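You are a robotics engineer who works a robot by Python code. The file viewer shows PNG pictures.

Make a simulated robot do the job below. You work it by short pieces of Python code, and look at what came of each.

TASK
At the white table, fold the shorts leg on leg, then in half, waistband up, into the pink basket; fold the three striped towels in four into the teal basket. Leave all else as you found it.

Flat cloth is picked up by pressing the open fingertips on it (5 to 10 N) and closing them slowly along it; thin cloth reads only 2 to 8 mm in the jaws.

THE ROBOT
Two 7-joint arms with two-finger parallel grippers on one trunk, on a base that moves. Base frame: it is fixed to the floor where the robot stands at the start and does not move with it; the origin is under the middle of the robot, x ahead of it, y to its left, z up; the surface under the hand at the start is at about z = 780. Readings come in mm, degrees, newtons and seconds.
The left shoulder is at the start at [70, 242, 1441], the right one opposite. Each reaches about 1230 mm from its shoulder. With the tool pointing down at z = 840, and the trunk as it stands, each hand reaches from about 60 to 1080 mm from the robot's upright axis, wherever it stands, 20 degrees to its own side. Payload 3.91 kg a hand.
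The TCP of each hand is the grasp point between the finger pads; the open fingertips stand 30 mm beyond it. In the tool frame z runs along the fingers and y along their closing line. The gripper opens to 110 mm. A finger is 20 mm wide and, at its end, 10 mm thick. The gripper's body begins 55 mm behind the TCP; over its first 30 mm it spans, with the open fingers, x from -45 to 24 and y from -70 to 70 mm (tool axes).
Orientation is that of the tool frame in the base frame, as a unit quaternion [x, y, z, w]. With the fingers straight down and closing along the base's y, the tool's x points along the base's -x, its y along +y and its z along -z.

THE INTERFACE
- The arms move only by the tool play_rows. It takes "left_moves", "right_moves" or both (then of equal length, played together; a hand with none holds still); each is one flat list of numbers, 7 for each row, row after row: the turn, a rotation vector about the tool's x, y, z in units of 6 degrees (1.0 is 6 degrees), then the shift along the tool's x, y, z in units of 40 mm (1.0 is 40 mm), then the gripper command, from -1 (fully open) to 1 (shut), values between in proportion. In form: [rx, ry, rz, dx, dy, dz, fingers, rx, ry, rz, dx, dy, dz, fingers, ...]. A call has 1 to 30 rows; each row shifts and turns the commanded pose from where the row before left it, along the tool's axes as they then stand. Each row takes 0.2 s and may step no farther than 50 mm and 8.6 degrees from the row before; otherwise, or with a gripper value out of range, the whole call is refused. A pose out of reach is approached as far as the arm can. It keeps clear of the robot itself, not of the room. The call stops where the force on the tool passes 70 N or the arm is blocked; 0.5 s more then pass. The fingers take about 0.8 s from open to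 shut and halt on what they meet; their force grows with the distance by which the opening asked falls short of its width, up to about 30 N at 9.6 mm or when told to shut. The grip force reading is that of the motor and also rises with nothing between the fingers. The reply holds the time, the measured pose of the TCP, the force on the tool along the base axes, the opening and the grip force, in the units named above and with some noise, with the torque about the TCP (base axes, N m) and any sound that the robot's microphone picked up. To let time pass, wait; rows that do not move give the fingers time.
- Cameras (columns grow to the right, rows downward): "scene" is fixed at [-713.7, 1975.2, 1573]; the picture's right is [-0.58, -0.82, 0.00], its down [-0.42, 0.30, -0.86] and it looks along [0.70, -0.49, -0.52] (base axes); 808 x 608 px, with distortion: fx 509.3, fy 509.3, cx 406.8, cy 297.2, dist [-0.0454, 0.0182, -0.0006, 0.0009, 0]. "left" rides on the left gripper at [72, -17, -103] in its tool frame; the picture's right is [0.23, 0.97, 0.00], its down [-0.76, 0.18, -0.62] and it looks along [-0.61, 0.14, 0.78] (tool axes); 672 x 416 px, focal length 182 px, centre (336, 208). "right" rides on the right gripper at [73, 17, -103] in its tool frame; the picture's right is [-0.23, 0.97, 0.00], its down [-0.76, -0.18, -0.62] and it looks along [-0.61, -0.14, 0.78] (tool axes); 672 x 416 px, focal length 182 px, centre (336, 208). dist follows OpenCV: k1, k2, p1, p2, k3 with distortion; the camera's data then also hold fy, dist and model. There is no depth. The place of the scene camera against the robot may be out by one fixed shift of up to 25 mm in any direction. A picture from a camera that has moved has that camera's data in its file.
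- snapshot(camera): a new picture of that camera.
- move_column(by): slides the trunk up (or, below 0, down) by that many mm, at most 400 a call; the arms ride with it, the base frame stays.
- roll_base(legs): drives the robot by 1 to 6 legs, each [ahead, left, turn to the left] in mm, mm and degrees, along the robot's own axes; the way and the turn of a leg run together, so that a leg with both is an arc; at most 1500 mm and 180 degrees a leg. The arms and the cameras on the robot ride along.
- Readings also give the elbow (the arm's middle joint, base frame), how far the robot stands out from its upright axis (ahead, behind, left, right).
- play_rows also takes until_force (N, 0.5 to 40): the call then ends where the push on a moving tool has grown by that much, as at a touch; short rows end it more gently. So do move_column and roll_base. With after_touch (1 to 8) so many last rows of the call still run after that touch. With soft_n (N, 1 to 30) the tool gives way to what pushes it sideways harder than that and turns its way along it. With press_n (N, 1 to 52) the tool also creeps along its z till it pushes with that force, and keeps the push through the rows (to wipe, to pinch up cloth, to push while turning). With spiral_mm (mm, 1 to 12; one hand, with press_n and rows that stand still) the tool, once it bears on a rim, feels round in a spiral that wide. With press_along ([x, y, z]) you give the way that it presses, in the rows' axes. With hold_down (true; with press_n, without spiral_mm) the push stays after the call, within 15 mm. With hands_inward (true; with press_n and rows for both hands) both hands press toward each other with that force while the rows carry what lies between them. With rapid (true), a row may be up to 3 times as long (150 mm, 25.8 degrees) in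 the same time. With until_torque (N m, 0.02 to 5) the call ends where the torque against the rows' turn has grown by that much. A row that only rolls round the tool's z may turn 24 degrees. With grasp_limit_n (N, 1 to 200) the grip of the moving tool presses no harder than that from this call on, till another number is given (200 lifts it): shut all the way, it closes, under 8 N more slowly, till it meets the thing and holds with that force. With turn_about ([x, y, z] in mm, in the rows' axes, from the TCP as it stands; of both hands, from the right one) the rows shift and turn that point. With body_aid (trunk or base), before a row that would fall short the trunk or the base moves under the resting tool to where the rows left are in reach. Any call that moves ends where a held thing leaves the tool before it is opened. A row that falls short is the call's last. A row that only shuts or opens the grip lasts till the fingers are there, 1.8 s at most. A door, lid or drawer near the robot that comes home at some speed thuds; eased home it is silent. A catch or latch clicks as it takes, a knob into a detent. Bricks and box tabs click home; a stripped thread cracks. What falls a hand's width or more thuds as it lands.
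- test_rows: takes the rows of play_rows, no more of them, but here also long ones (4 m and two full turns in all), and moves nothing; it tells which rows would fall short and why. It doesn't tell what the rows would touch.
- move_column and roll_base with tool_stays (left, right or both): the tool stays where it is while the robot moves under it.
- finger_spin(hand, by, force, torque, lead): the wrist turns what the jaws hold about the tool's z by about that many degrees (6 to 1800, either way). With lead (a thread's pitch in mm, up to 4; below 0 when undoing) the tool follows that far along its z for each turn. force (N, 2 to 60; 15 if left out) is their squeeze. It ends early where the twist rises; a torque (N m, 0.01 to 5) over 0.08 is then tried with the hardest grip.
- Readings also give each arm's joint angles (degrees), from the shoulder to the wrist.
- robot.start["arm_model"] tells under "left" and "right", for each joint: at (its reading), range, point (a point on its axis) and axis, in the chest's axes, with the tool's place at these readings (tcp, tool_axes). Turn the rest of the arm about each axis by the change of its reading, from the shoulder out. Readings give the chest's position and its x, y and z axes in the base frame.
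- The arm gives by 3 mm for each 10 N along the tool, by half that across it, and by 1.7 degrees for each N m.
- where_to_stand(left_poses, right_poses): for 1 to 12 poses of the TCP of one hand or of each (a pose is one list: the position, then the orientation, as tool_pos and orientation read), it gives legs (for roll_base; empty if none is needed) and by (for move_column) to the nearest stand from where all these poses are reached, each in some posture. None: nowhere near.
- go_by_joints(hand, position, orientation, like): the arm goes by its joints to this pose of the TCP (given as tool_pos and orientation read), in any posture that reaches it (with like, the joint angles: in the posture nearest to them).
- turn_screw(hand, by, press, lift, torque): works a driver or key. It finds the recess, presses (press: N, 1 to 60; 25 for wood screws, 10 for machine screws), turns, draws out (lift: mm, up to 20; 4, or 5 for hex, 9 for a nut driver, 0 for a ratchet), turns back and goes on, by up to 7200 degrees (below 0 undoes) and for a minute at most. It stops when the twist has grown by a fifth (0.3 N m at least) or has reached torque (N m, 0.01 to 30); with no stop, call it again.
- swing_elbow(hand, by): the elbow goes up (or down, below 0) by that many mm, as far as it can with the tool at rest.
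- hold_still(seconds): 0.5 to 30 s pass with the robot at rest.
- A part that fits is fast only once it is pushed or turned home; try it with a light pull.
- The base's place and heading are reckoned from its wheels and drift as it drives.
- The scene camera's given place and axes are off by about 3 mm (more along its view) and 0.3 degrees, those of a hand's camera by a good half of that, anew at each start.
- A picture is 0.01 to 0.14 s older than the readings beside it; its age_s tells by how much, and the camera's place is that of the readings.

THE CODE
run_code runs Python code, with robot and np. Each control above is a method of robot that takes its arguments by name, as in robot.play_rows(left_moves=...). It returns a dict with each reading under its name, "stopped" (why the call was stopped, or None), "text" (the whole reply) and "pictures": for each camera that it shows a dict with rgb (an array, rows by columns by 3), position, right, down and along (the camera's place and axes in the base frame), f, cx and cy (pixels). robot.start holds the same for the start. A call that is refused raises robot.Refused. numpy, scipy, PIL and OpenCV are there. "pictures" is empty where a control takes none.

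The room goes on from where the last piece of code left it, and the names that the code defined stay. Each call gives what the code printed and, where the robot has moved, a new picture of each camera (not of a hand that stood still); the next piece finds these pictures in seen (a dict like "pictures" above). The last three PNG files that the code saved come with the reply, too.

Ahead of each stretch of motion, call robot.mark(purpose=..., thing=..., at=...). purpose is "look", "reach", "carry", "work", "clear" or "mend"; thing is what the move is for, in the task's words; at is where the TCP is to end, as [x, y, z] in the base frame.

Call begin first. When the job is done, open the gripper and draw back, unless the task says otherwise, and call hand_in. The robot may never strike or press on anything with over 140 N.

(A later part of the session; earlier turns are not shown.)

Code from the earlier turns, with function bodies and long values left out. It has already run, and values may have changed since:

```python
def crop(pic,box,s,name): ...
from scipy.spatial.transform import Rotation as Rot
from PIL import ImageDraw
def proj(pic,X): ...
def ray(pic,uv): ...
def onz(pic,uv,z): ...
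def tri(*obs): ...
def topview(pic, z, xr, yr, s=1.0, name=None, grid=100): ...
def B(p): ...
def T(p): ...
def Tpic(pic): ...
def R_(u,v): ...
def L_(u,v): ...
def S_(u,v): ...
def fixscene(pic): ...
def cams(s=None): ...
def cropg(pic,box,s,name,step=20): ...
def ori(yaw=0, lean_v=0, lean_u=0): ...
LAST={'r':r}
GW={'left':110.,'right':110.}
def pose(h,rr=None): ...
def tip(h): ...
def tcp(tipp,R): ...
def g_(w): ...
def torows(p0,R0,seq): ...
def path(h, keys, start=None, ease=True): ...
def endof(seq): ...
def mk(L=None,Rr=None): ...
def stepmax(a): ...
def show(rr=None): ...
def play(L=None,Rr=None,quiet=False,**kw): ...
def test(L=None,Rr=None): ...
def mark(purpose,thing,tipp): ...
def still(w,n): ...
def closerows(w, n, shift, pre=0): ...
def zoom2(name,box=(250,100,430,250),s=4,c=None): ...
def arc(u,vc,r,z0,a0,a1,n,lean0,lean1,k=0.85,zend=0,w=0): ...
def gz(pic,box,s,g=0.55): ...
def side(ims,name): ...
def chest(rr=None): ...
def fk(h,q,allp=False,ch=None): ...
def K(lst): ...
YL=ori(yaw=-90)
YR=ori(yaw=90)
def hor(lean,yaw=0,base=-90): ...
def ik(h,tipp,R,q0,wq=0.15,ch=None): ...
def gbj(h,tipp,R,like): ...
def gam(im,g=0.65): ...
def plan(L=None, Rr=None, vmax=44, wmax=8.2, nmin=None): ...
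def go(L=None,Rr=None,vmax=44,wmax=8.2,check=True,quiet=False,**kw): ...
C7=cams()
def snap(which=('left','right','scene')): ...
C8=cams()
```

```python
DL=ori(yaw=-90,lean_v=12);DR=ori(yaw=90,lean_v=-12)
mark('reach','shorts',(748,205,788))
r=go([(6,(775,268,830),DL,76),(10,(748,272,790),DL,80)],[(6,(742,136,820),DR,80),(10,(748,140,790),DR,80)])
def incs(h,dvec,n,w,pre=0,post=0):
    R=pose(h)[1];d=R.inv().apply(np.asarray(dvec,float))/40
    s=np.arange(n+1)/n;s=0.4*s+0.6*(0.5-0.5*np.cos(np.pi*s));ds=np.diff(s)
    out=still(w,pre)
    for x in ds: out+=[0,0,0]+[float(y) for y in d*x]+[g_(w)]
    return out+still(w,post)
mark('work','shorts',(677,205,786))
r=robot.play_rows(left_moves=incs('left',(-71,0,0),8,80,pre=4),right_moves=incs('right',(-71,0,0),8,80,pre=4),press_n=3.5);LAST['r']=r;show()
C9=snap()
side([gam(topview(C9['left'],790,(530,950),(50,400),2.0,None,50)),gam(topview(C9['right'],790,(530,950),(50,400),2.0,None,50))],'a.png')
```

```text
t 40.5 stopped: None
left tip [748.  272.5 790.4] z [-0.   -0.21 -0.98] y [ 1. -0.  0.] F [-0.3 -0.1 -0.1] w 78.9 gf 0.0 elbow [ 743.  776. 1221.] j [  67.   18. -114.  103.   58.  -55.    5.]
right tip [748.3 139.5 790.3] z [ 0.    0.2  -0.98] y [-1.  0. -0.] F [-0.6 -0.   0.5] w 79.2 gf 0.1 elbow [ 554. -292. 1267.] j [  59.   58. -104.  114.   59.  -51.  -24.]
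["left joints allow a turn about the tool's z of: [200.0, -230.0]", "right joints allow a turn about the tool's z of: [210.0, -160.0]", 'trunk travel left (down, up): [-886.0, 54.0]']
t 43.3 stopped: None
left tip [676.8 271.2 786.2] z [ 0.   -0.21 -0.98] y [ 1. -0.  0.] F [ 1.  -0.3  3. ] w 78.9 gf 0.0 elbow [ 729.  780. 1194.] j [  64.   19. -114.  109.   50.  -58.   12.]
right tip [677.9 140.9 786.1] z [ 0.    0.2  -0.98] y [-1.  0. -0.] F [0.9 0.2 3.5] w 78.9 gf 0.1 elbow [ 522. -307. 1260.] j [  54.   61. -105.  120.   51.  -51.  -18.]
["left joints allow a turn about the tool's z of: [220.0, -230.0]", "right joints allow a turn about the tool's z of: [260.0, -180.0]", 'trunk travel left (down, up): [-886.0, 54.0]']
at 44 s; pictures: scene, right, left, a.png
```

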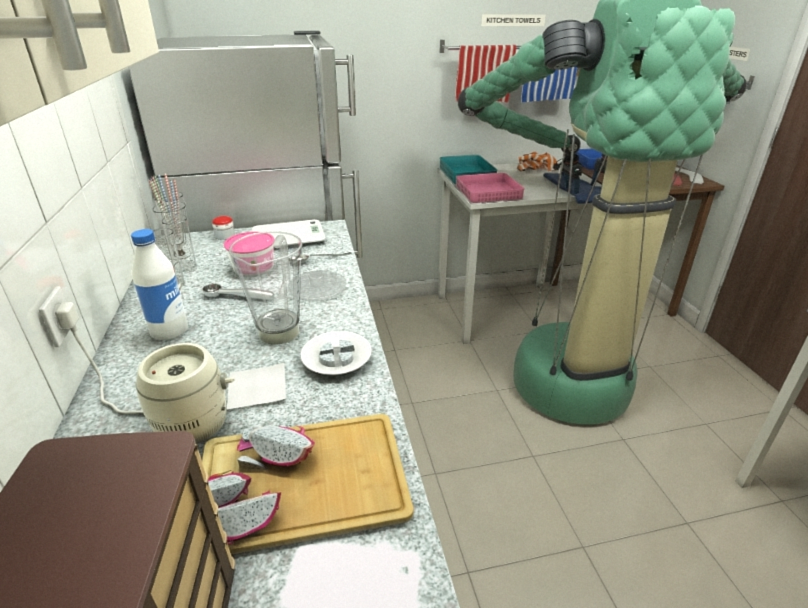

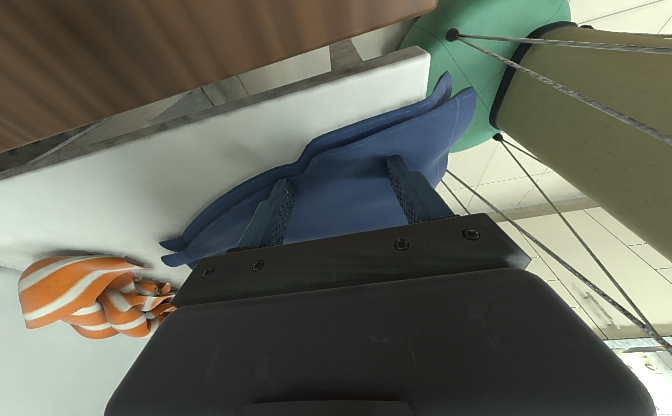

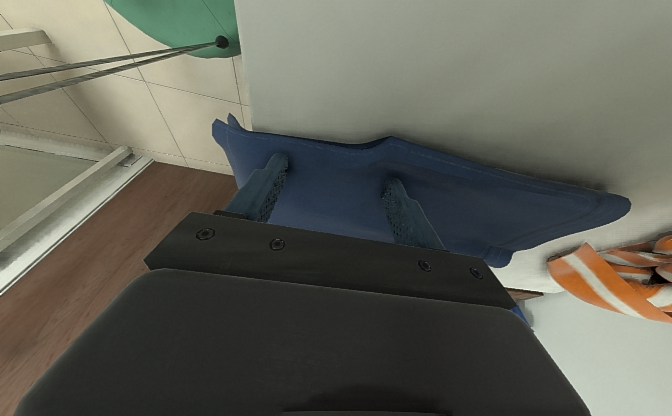

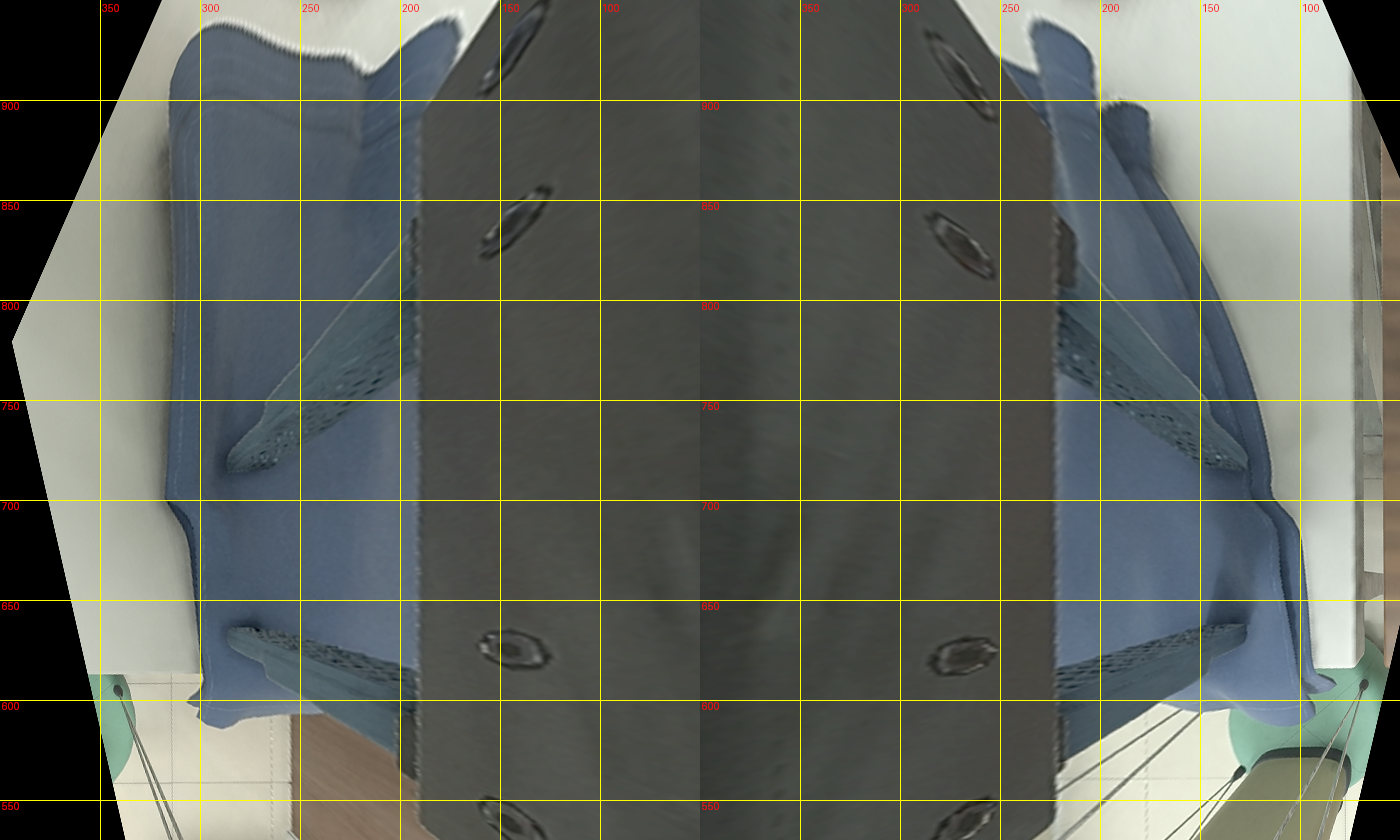

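```python
GW['left']=GW['right']=80
def HLf(lean,yw=10): return hor(lean,-yw,-90)
def HRf(lean,yw=10): return hor(lean,yw,90)
Lk=[(3,(668,273,815),ori(yaw=-90,lean_v=12,lean_u=-8),78),(10,(572,282,818),HLf(55),70),(16,(562,284,776),HLf(88),70)]
Rk=[(3,(668,138,815),ori(yaw=90,lean_v=-12,lean_u=-8),78),(10,(572,118,818),HRf(55),70),(16,(562,116,776),HRf(88),70)]
for h,k in (('left',Lk),('right',Rk)):
    q,e=ik(h,k[-1][1],k[-1][2],LAST['r'][h+'_joint angles']);print(q.round(),e,fk(h,q,True)[2].round())
mark('reach','shorts',(605,200,776))
r=go(Lk,Rk)
```

```text
[  38.   11. -130.  100.  -56. -110.   25.] 0.14180101142340362 [[ 270.  538. 1441.]
 [ 268.  624. 1441.]
 [ 365.  658. 1316.]
 [ 577.  708. 1004.]
 [ 516.  586.  912.]
 [ 346.  322.  784.]
 [ 400.  313.  782.]]
[  30.   53. -122.  109.  -80.  -93.   40.] 0.14083393338591774 [[ 276.  226. 1440.]
 [ 277.  139. 1440.]
 [ 328.   10. 1356.]
 [ 443. -272. 1128.]
 [ 418. -175.  999.]
 [ 345.   78.  784.]
 [ 400.   87.  782.]]
t 47.5 stopped: None
left tip [561.1 283.8 775. ] z [ 0.98 -0.17 -0.04] y [ 0.04 -0.    1.  ] F [-0.9 -0.1 -0.2] w 70.0 gf 0.0 elbow [547. 732. 987.] j [  34.   14. -126.  100.  -61. -107.   22.]
right tip [561.  116.3 774.9] z [ 0.98  0.18 -0.03] y [-0.03 -0.   -1.  ] F [ 0.9 -0.5  0.6] w 70.0 gf 0.1 elbow [ 373. -287. 1124.] j [  17.   56. -105.  109.  -86.  -85.   38.]
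["left joints allow a turn about the tool's z of: [200.0, -160.0]", "right joints allow a turn about the tool's z of: [130.0, -210.0]", 'trunk travel left (down, up): [-886.0, 54.0]']
at 48 s; pictures: scene, right, left
```

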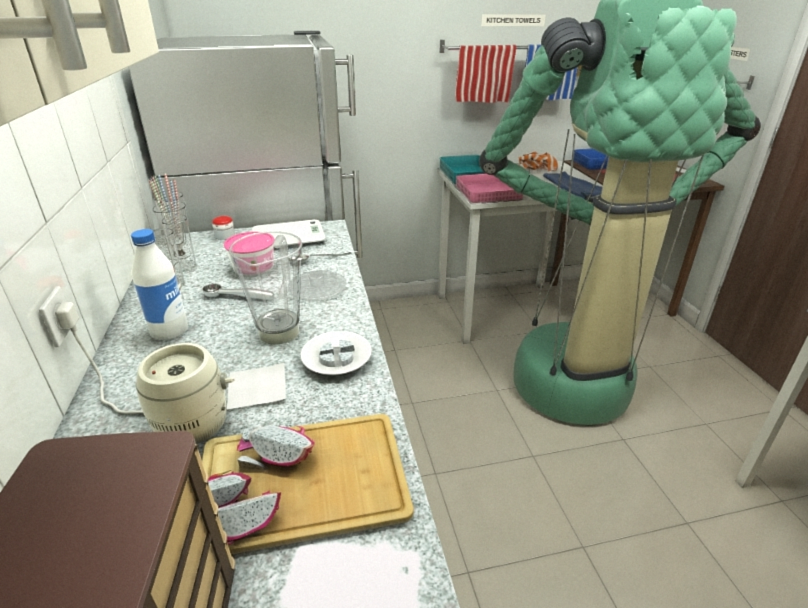

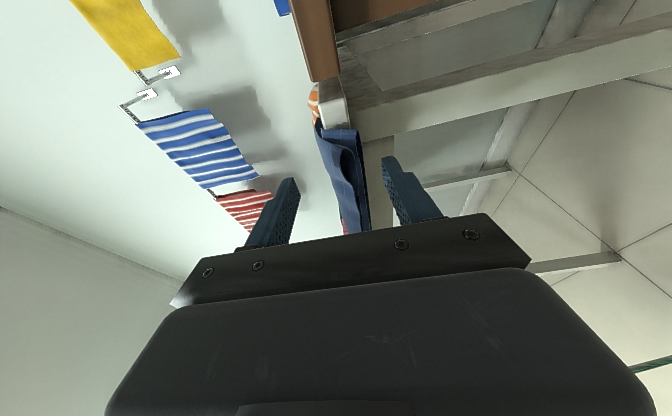

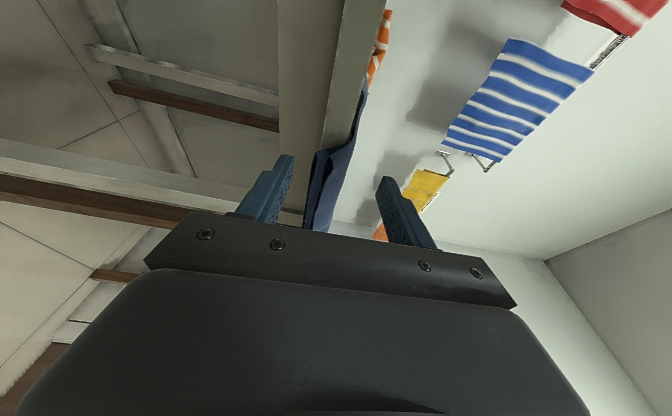

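```python
C10=cams()
def gzg(pic,box,s,g=0.6,step=10):
    im=gz(pic,box,s,g);d=ImageDraw.Draw(im)
    for x in range(int(np.ceil(box[0]/step))*step,box[2],step):
        X_=(x-box[0]+0.5)*s; d.text((X_-8,0),str(x),fill=(255,0,255))
        for y in range(int(np.ceil(box[1]/step))*step,box[3],step):
            Y_=(y-box[1]+0.5)*s; d.line([(X_-2,Y_),(X_+2,Y_)],fill=(255,0,255)); d.line([(X_,Y_-2),(X_,Y_+2)],fill=(255,0,255))
    for y in range(int(np.ceil(box[1]/step))*step,box[3],step):
        Y_=(y-box[1]+0.5)*s; d.text((2,Y_-5),str(y),fill=(255,0,255))
    return im
side([gzg(C10['right'],(295,80,405,240),6),gzg(C10['left'],(270,80,380,240),6)],'a.png')
side([gzg(C9['right'],(400,40,500,170),6),gzg(C9['left'],(190,90,290,220),6)],'b.png')
```

```text
at 48 s; pictures: a.png, b.png
```

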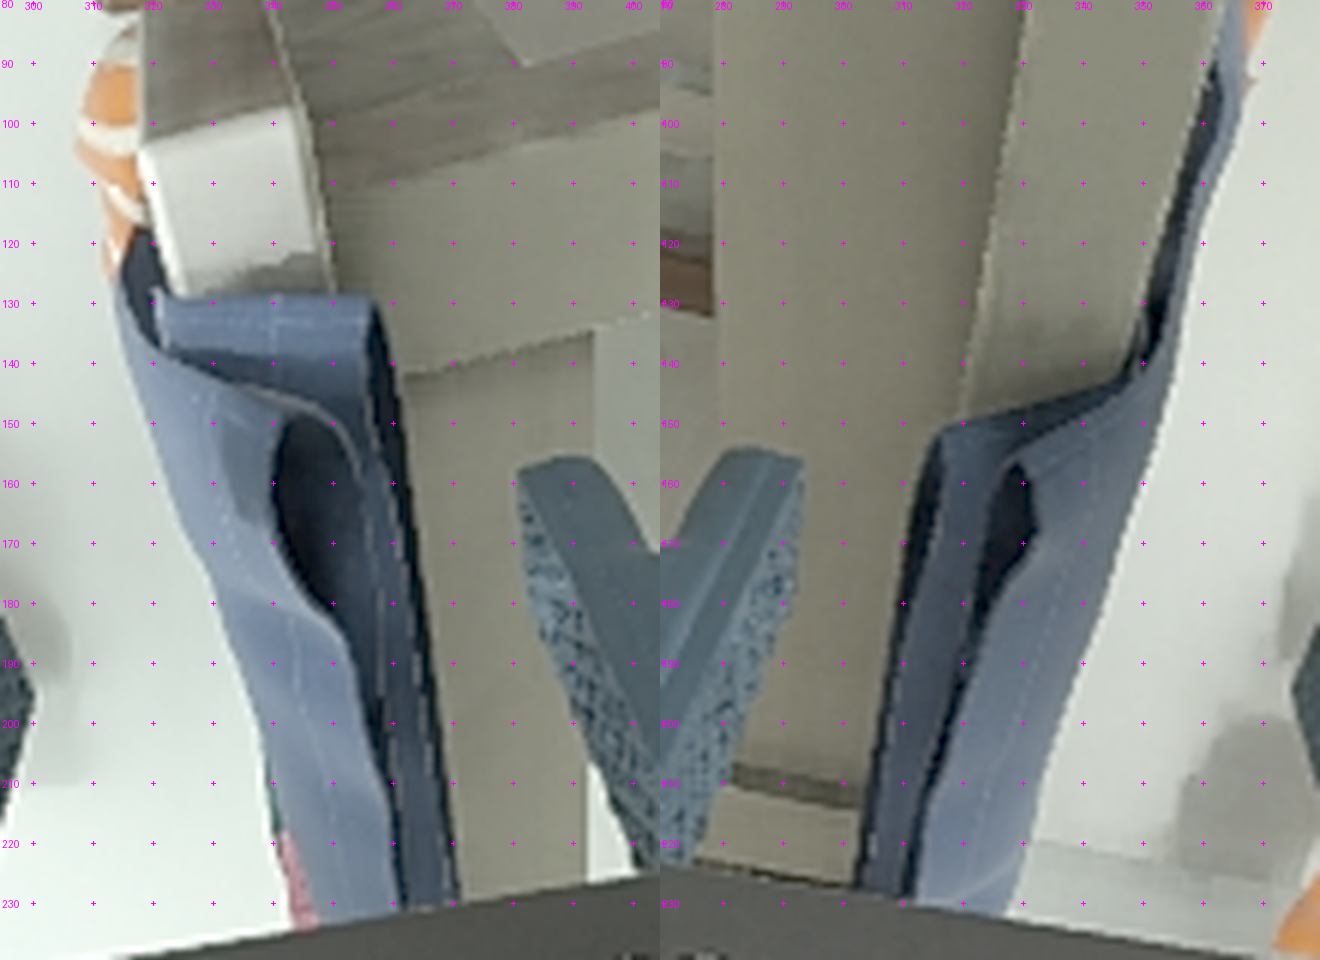

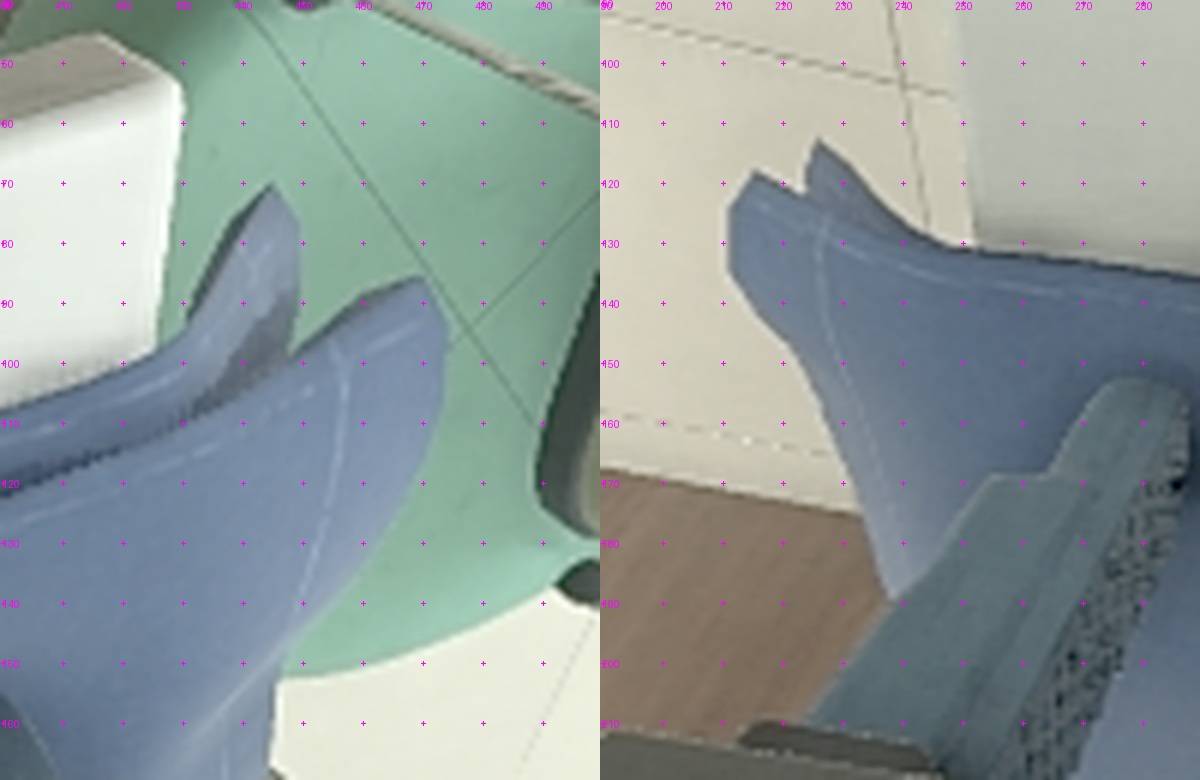

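```python
print('lowR',tri((C9['right'],(444.7,70)),(C10['right'],(357,129))))
print('upR',tri((C9['right'],(469.5,85.5)),(C10['right'],(344,147.5))))
print('lowL',tri((C9['left'],(226,112.5)),(C10['left'],(316.5,151))))
print('upL',tri((C9['left'],(215,118)),(C10['left'],(329,156))))
print('table corner top',tri((C9['right'],(430,54)),(C10['right'],(318,103.5))))
print('table corner bottom',tri((C9['right'],(416,45)),(C10['right'],(343,97))))
def onu(pic,uv,u):
    d=ray(pic,uv);return pic['position']+d*(u-pic['position'][0])/d[0]
def onv(pic,uv,v):
    d=ray(pic,uv);return pic['position']+d*(v-pic['position'][1])/d[1]
print(onu(C10['right'],(362,170),597),onu(C10['left'],(309,175),597))
```

```text
lowR (array([589.47874652,  94.59380608, 749.98038118]), [array([-0.6, -1.5]), array([-0.3,  1.3])])
upR (array([578.4142174 , 102.28672639, 764.03108652]), [array([-1.4, -2.3]), array([-0.8,  2.1])])
lowL (array([581.51801969, 288.99030616, 755.03925009]), [array([ 0.8, -1.5]), array([0.7, 1.4])])
upL (array([578.52066466, 289.02576629, 766.55407591]), [array([ 1. , -1.4]), array([0.7, 1.4])])
table corner top (array([611.91586735,  75.50452506, 777.35896342]), [array([-0.7, -2.3]), array([-0.1,  1.5])])
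table corner bottom (array([612.07944891,  75.36277651, 755.4908528 ]), [array([-0.3, -1. ]), array([-0. ,  0.7])])
[597.         141.75349658 749.75195586] [597.         249.84431785 749.42540224]
at 48 s; pictures: none, as the robot has not moved
```

```python
mark('reach','shorts',(604,197,776))
r=go([(5,(604,274,775),HLf(88),70),(7,(603,274,775),HLf(88),50),(12,(598,274,784),HLf(88),0),(14,(598,274,784),HLf(88),0)],
     [(5,(604,121,775),HRf(88),70),(7,(603,121,775),HRf(88),50),(12,(598,121,784),HRf(88),0),(14,(598,121,784),HRf(88),0)])
C11=snap()
side([gz(C11['left'],(270,80,400,240),6),gz(C11['right'],(270,80,400,240),6)],'a.png')
```

```text
t 52.3 stopped: None
left tip [598.9 273.6 783.8] z [ 0.98 -0.18 -0.04] y [ 0.04 -0.    1.  ] F [-1.2  0.2  0. ] w 4.4 gf 30.3 elbow [506. 765. 972.] j [  28.   18. -114.  100.  -66.  -96.   17.]
right tip [598.1 120.9 783.9] z [ 0.98  0.17 -0.04] y [-0.04 -0.01 -1.  ] F [ 0.3 -0.7  0.1] w 4.4 gf 30.3 elbow [ 386. -287. 1128.] j [  19.   57. -103.  110.  -83.  -83.   37.]
["left joints allow a turn about the tool's z of: [200.0, -160.0]", "right joints allow a turn about the tool's z of: [130.0, -210.0]", 'trunk travel left (down, up): [-886.0, 54.0]']
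at 52 s; pictures: scene, right, left, a.png
```

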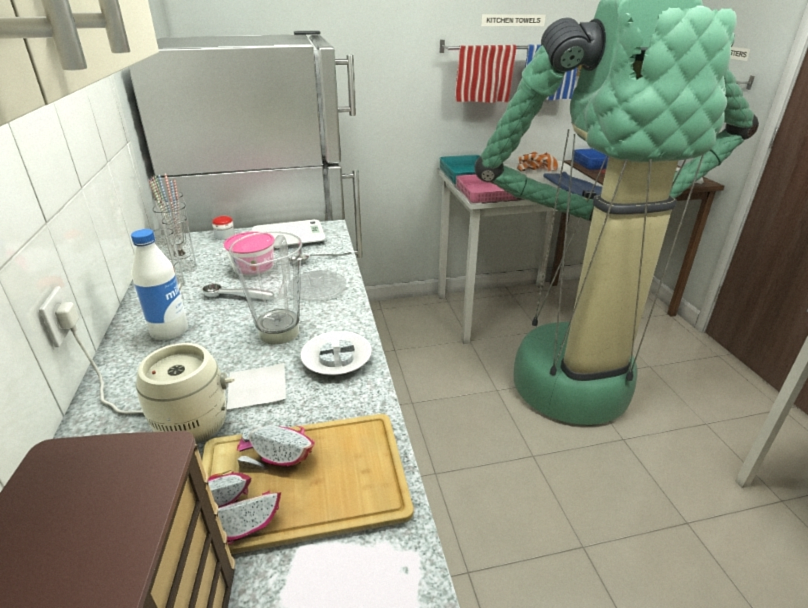

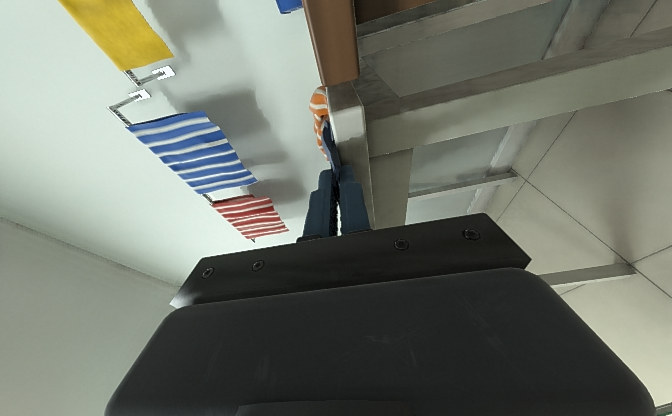

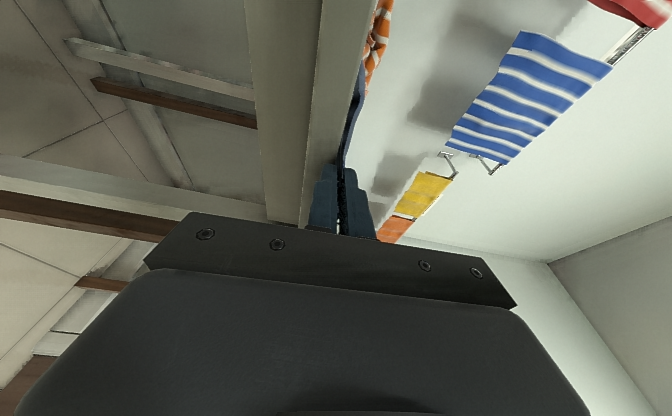

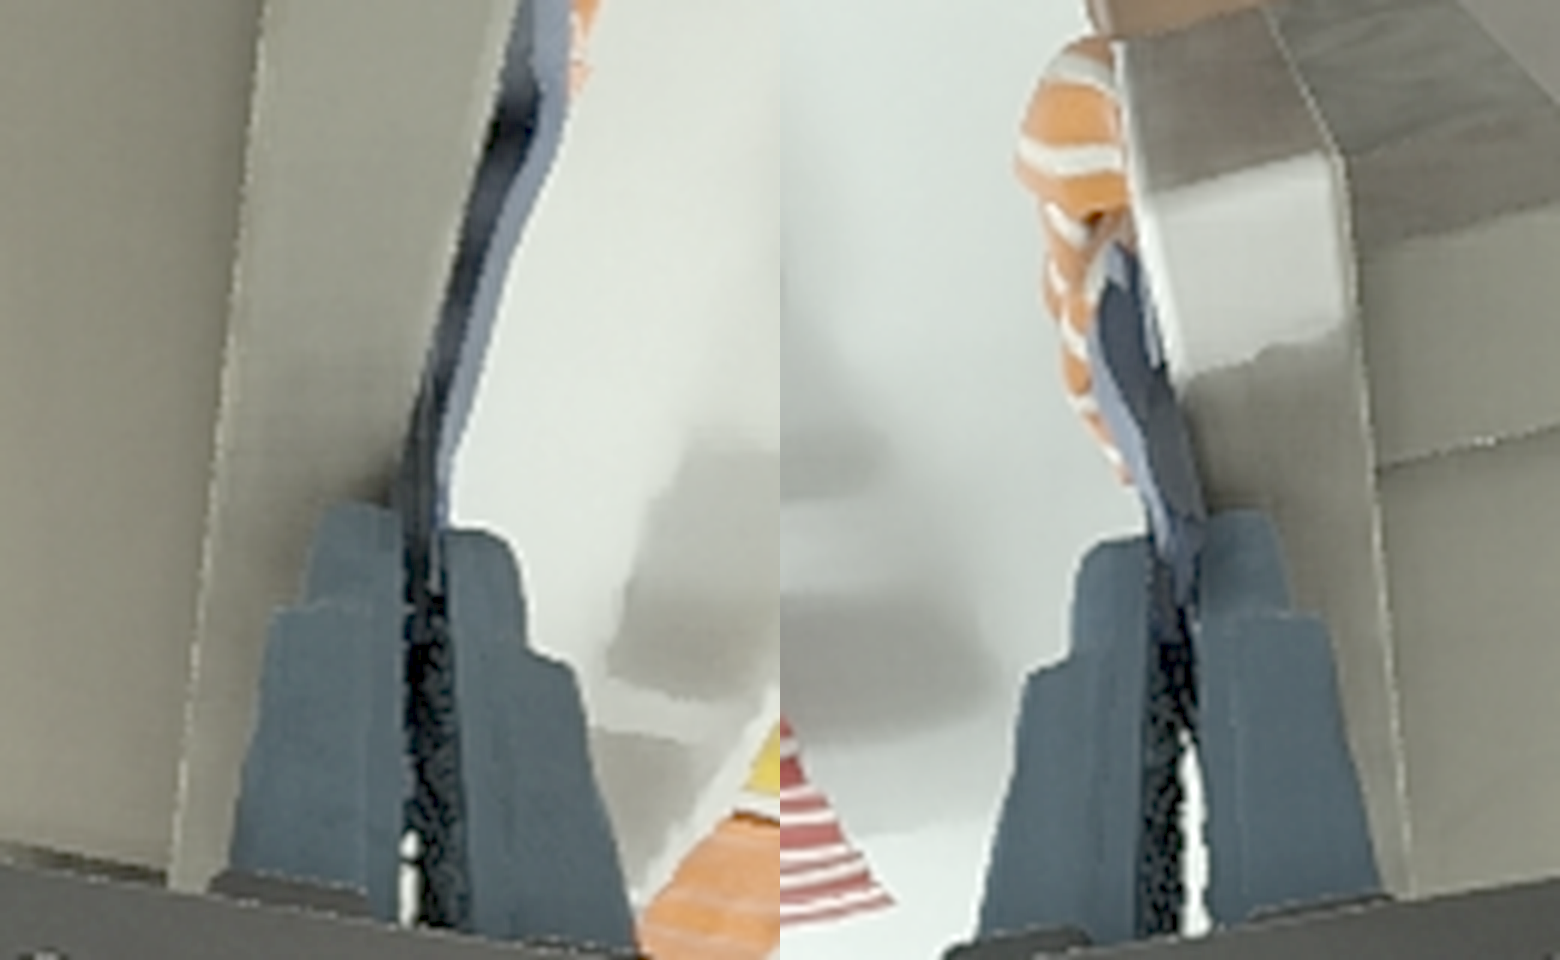

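```python
def Ry(a): return Rot.from_rotvec([0,np.radians(a),0])
def Rz(a): return Rot.from_rotvec([0,0,np.radians(a)])
def Rx(a): return Rot.from_rotvec([np.radians(a),0,0])
GL,GR=HLf(88),HRf(88)
ks=[(4,(604,825),18),(8,(660,888),48),(12,(740,905),78),(16,(825,868),105),(20,(868,815),118)]
Lk=[(t,(p[0],274,p[1]),Ry(a)*GL,0) for t,p,a in ks];Rk=[(t,(p[0],121,p[1]),Ry(a)*GR,0) for t,p,a in ks]
mark('work','shorts',(868,197,815))
r=go(Lk,Rk)
C12=snap()
side([gam(topview(C12['left'],792,(650,1000),(50,400),2.0,None,50)),gam(topview(C12['right'],792,(650,1000),(50,400),2.0,None,50))],'a.png')
```

```text
t 56.8 stopped: None
left tip [867.4 274.7 816.3] z [-0.49 -0.17 -0.85] y [ 0.87 -0.01 -0.5 ] F [-0.3 -0.  -0.3] w 4.4 gf 29.8 elbow [ 651.  702. 1063.] j [ 44.  11. -67.  74.  73. -96. -33.]
right tip [868.  120.9 815.8] z [-0.49  0.18 -0.85] y [-0.87 -0.01  0.49] F [-0.2  0.4 -0.3] w 4.4 gf 29.9 elbow [ 642. -213. 1254.] j [ 63.  46. -98.  86. 100. -77. -51.]
["left joints allow a turn about the tool's z of: [140.0, -220.0]", "right joints allow a turn about the tool's z of: [240.0, -120.0]", 'trunk travel left (down, up): [-886.0, 54.0]']
at 57 s; pictures: scene, right, left, a.png
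```

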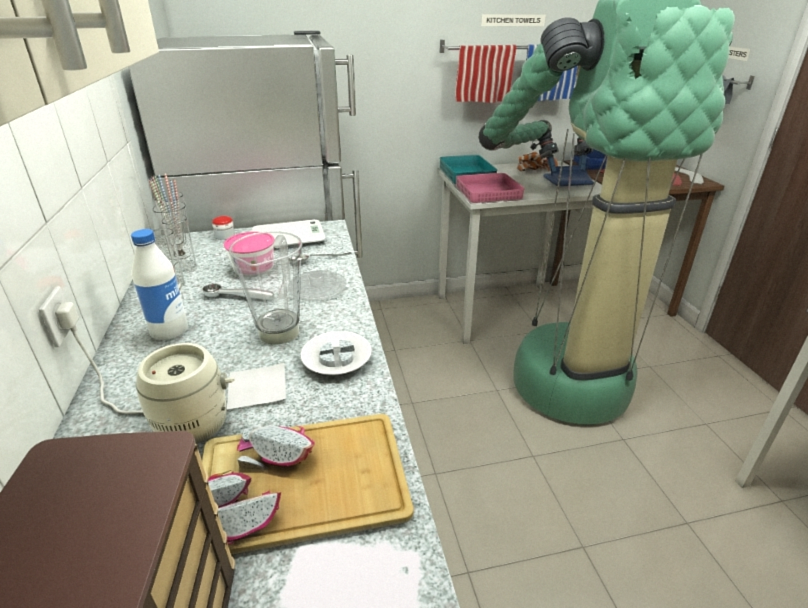

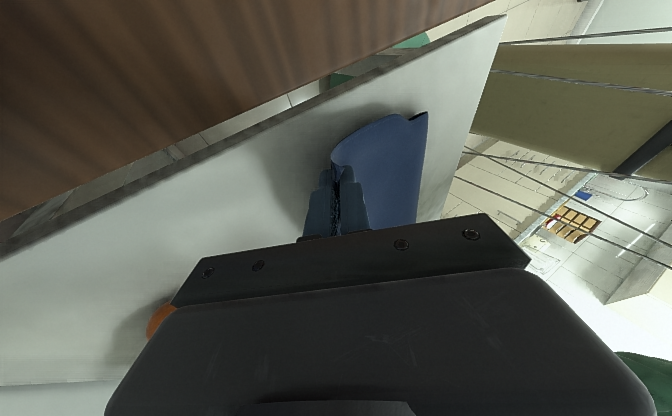

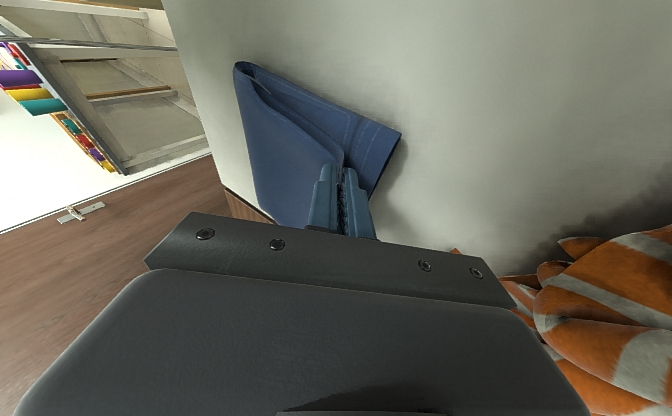

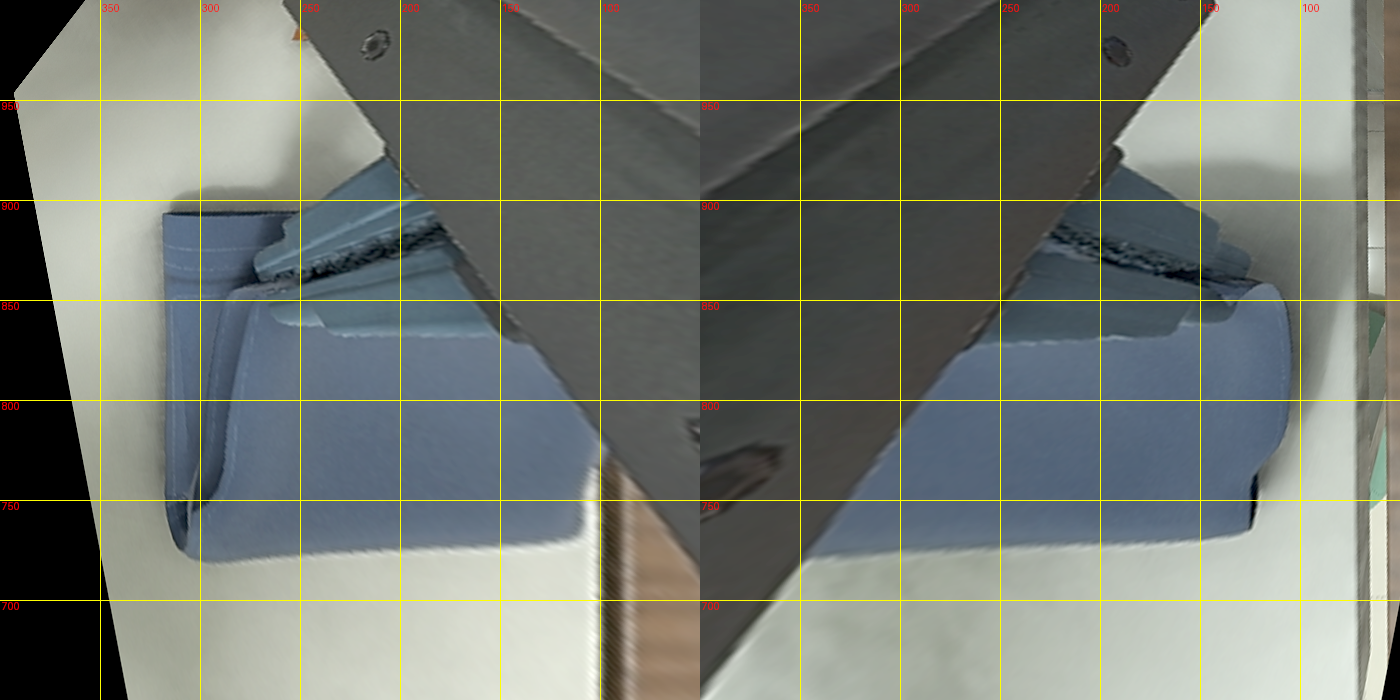

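```python
EL,ER=Ry(118)*GL,Ry(118)*GR
DL=ori(yaw=-90,lean_v=14);DR=ori(yaw=90,lean_v=-14)
mark('clear','shorts',(825,220,825))
r=go([(2,(871,274,808),EL,0),(4,(872,274,810),EL,24),(8,(895,275,838),Ry(112)*GL,36),(15,(828,277,828),DL,76)],
     [(2,(871,121,808),ER,0),(4,(872,121,810),ER,24),(8,(895,124,838),Ry(112)*GR,36),(15,(828,162,828),DR,76)])
C13=snap()
side([gam(topview(C13['left'],795,(650,1000),(50,400),2.0,None,50)),gam(topview(C13['right'],795,(650,1000),(50,400),2.0,None,50))],'a.png')
```

```text
t 65.1 stopped: None
left tip [828.6 276.6 827.4] z [-0.   -0.24 -0.97] y [ 1.  0. -0.] F [-0.4 -0.1  0. ] w 76.2 gf 0.1 elbow [ 606.  784. 1045.] j [ 39.  20. -71.  98.  48. -80. -23.]
right tip [828.6 161.5 827.2] z [-0.    0.24 -0.97] y [-1.  0.  0.] F [-0.2  0.   0.6] w 76.5 gf 0.0 elbow [ 583. -271. 1266.] j [ 60.  54. -98. 108.  69. -54. -31.]
["left joints allow a turn about the tool's z of: [170.0, -190.0]", "right joints allow a turn about the tool's z of: [210.0, -140.0]", 'trunk travel left (down, up): [-886.0, 54.0]']
at 65 s; pictures: scene, right, left, a.png
```

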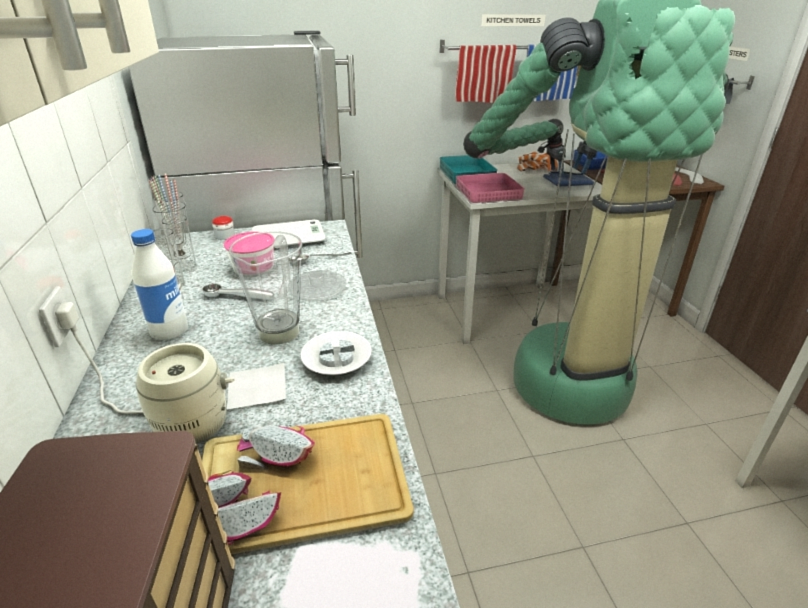

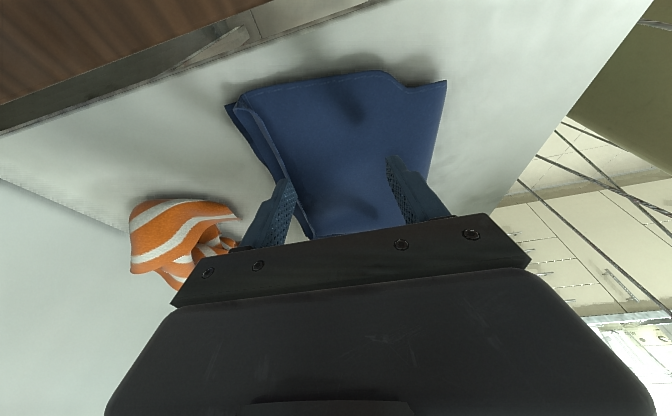

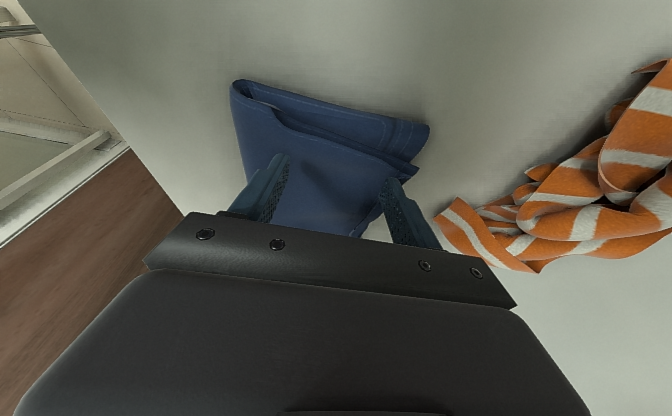

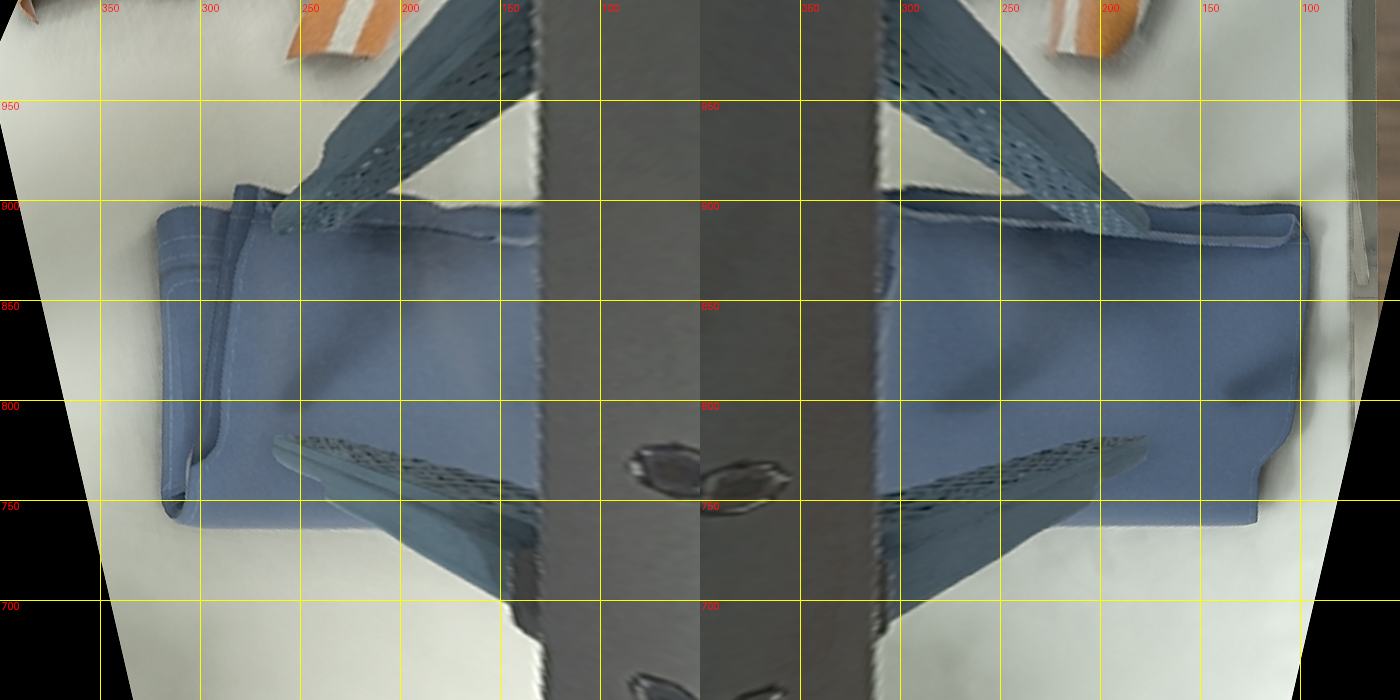

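```python
mark('reach','shorts',(828,220,794))
r=go([(4,(828,275,796),DL,76)],[(4,(828,165,796),DR,76)],check=False,quiet=True)
mark('carry','shorts',(667,310,791))
r=robot.play_rows(left_moves=incs('left',(-161,90,0),13,76,pre=4),right_moves=incs('right',(-161,90,0),13,76,pre=4),press_n=3.5);LAST['r']=r;show()
C14=snap()
side([gam(topview(C14['left'],790,(530,800),(150,500),2.0,None,50)),gam(topview(C14['right'],790,(530,800),(150,500),2.0,None,50))],'a.png')
```

```text
t 70.3 stopped: None
left tip [666.9 361.7 790.4] z [ 0.01 -0.24 -0.97] y [1.   0.   0.01] F [ 2.3 -1.2  9.4] w 76.2 gf 0.0 elbow [ 501.  891. 1027.] j [ 28.  32. -75. 115.  39. -77. -16.]
right tip [666.4 256.1 793.2] z [ 0.    0.25 -0.97] y [-1.  0. -0.] F [-0.2 -0.3  1.2] w 76.5 gf 0.1 elbow [ 563. -250. 1199.] j [  50.   51. -100.  121.   47.  -57.  -10.]
["left joints allow a turn about the tool's z of: [210.0, -210.0]", "right joints allow a turn about the tool's z of: [250.0, -200.0]", 'trunk travel left (down, up): [-886.0, 54.0]']
at 70 s; pictures: scene, right, left, a.png
```

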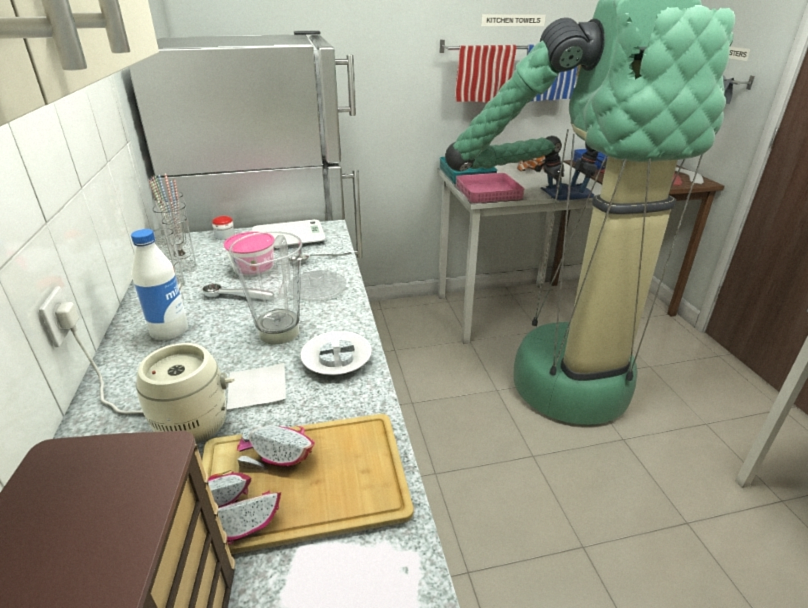

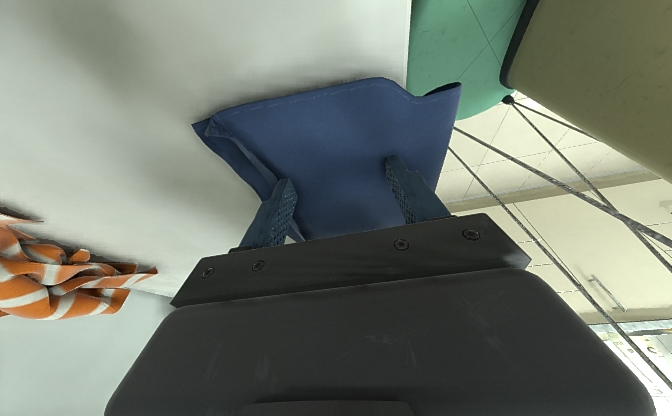

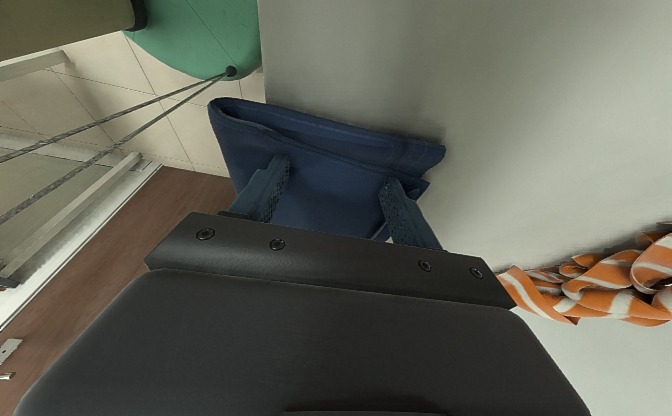

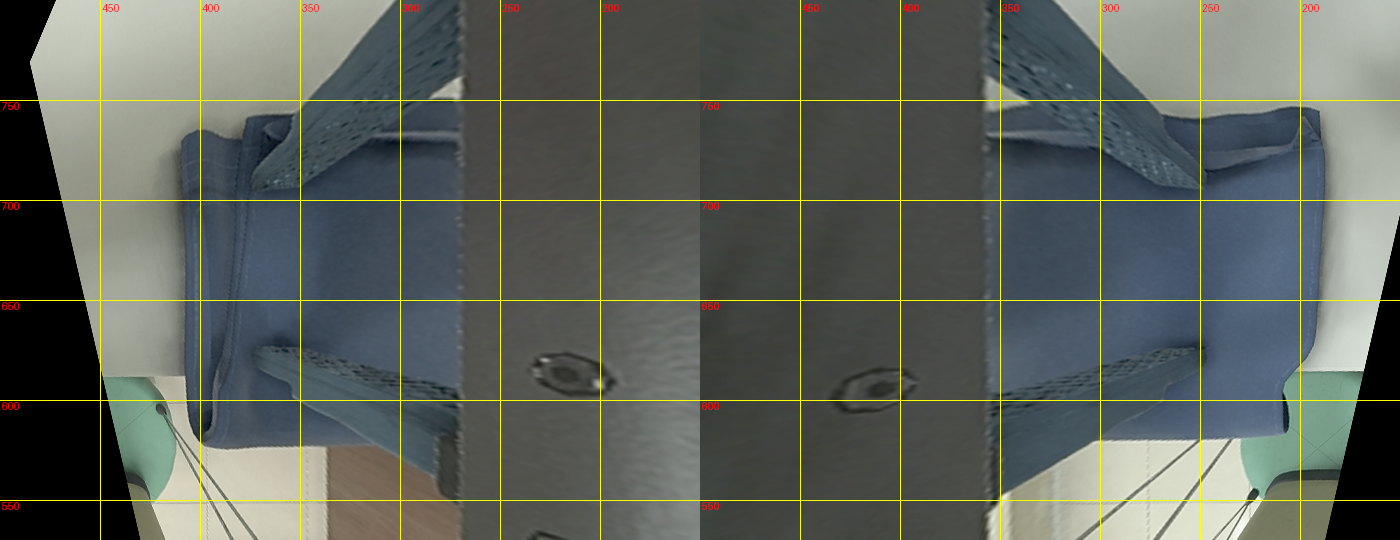

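```python
show()
GW['left']=GW['right']=76
Lk=[(3,(658,364,822),ori(yaw=-90,lean_v=14,lean_u=-8),76),(10,(568,385,826),HLf(52),70),(16,(560,387,784),HLf(82),64)]
Rk=[(3,(658,253,822),ori(yaw=90,lean_v=-14,lean_u=-8),76),(10,(568,232,826),HRf(52),70),(16,(560,230,784),HRf(82),64)]
mark('reach','shorts',(604,308,784))
r=go(Lk,Rk)
C15=snap()
side([gzg(C15['left'],(270,80,400,240),6),gzg(C15['right'],(270,80,400,240),6)],'a.png')
```

```text
t 70.3 stopped: None
left tip [666.9 361.7 790.4] z [ 0.01 -0.24 -0.97] y [1.   0.   0.01] F [ 2.3 -1.2  9.4] w 76.2 gf 0.0 elbow [ 501.  891. 1027.] j [ 28.  32. -75. 115.  39. -77. -16.]
right tip [666.4 256.1 793.2] z [ 0.    0.25 -0.97] y [-1.  0. -0.] F [-0.2 -0.3  1.2] w 76.5 gf 0.1 elbow [ 563. -250. 1199.] j [  50.   51. -100.  121.   47.  -57.  -10.]
["left joints allow a turn about the tool's z of: [210.0, -210.0]", "right joints allow a turn about the tool's z of: [250.0, -200.0]", 'trunk travel left (down, up): [-886.0, 54.0]']
t 74.1 stopped: None
left tip [559.2 387.6 781.2] z [ 0.97 -0.17 -0.14] y [ 0.14 -0.02  0.99] F [-1.   0.5  0. ] w 64.3 gf 0.1 elbow [371. 897. 982.] j [ 14.  34. -99. 109. -75. -82.  15.]
right tip [559.7 230.6 783.8] z [ 0.97  0.17 -0.14] y [-0.14 -0.02 -0.99] F [ 0.5 -0.7  0.4] w 64.3 gf 0.1 elbow [ 417. -230. 1073.] j [  21.   48. -109.  114.  -75.  -87.   26.]
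["left joints allow a turn about the tool's z of: [200.0, -160.0]", "right joints allow a turn about the tool's z of: [140.0, -210.0]", 'trunk travel left (down, up): [-886.0, 54.0]']
at 74 s; pictures: scene, right, left, a.png
```

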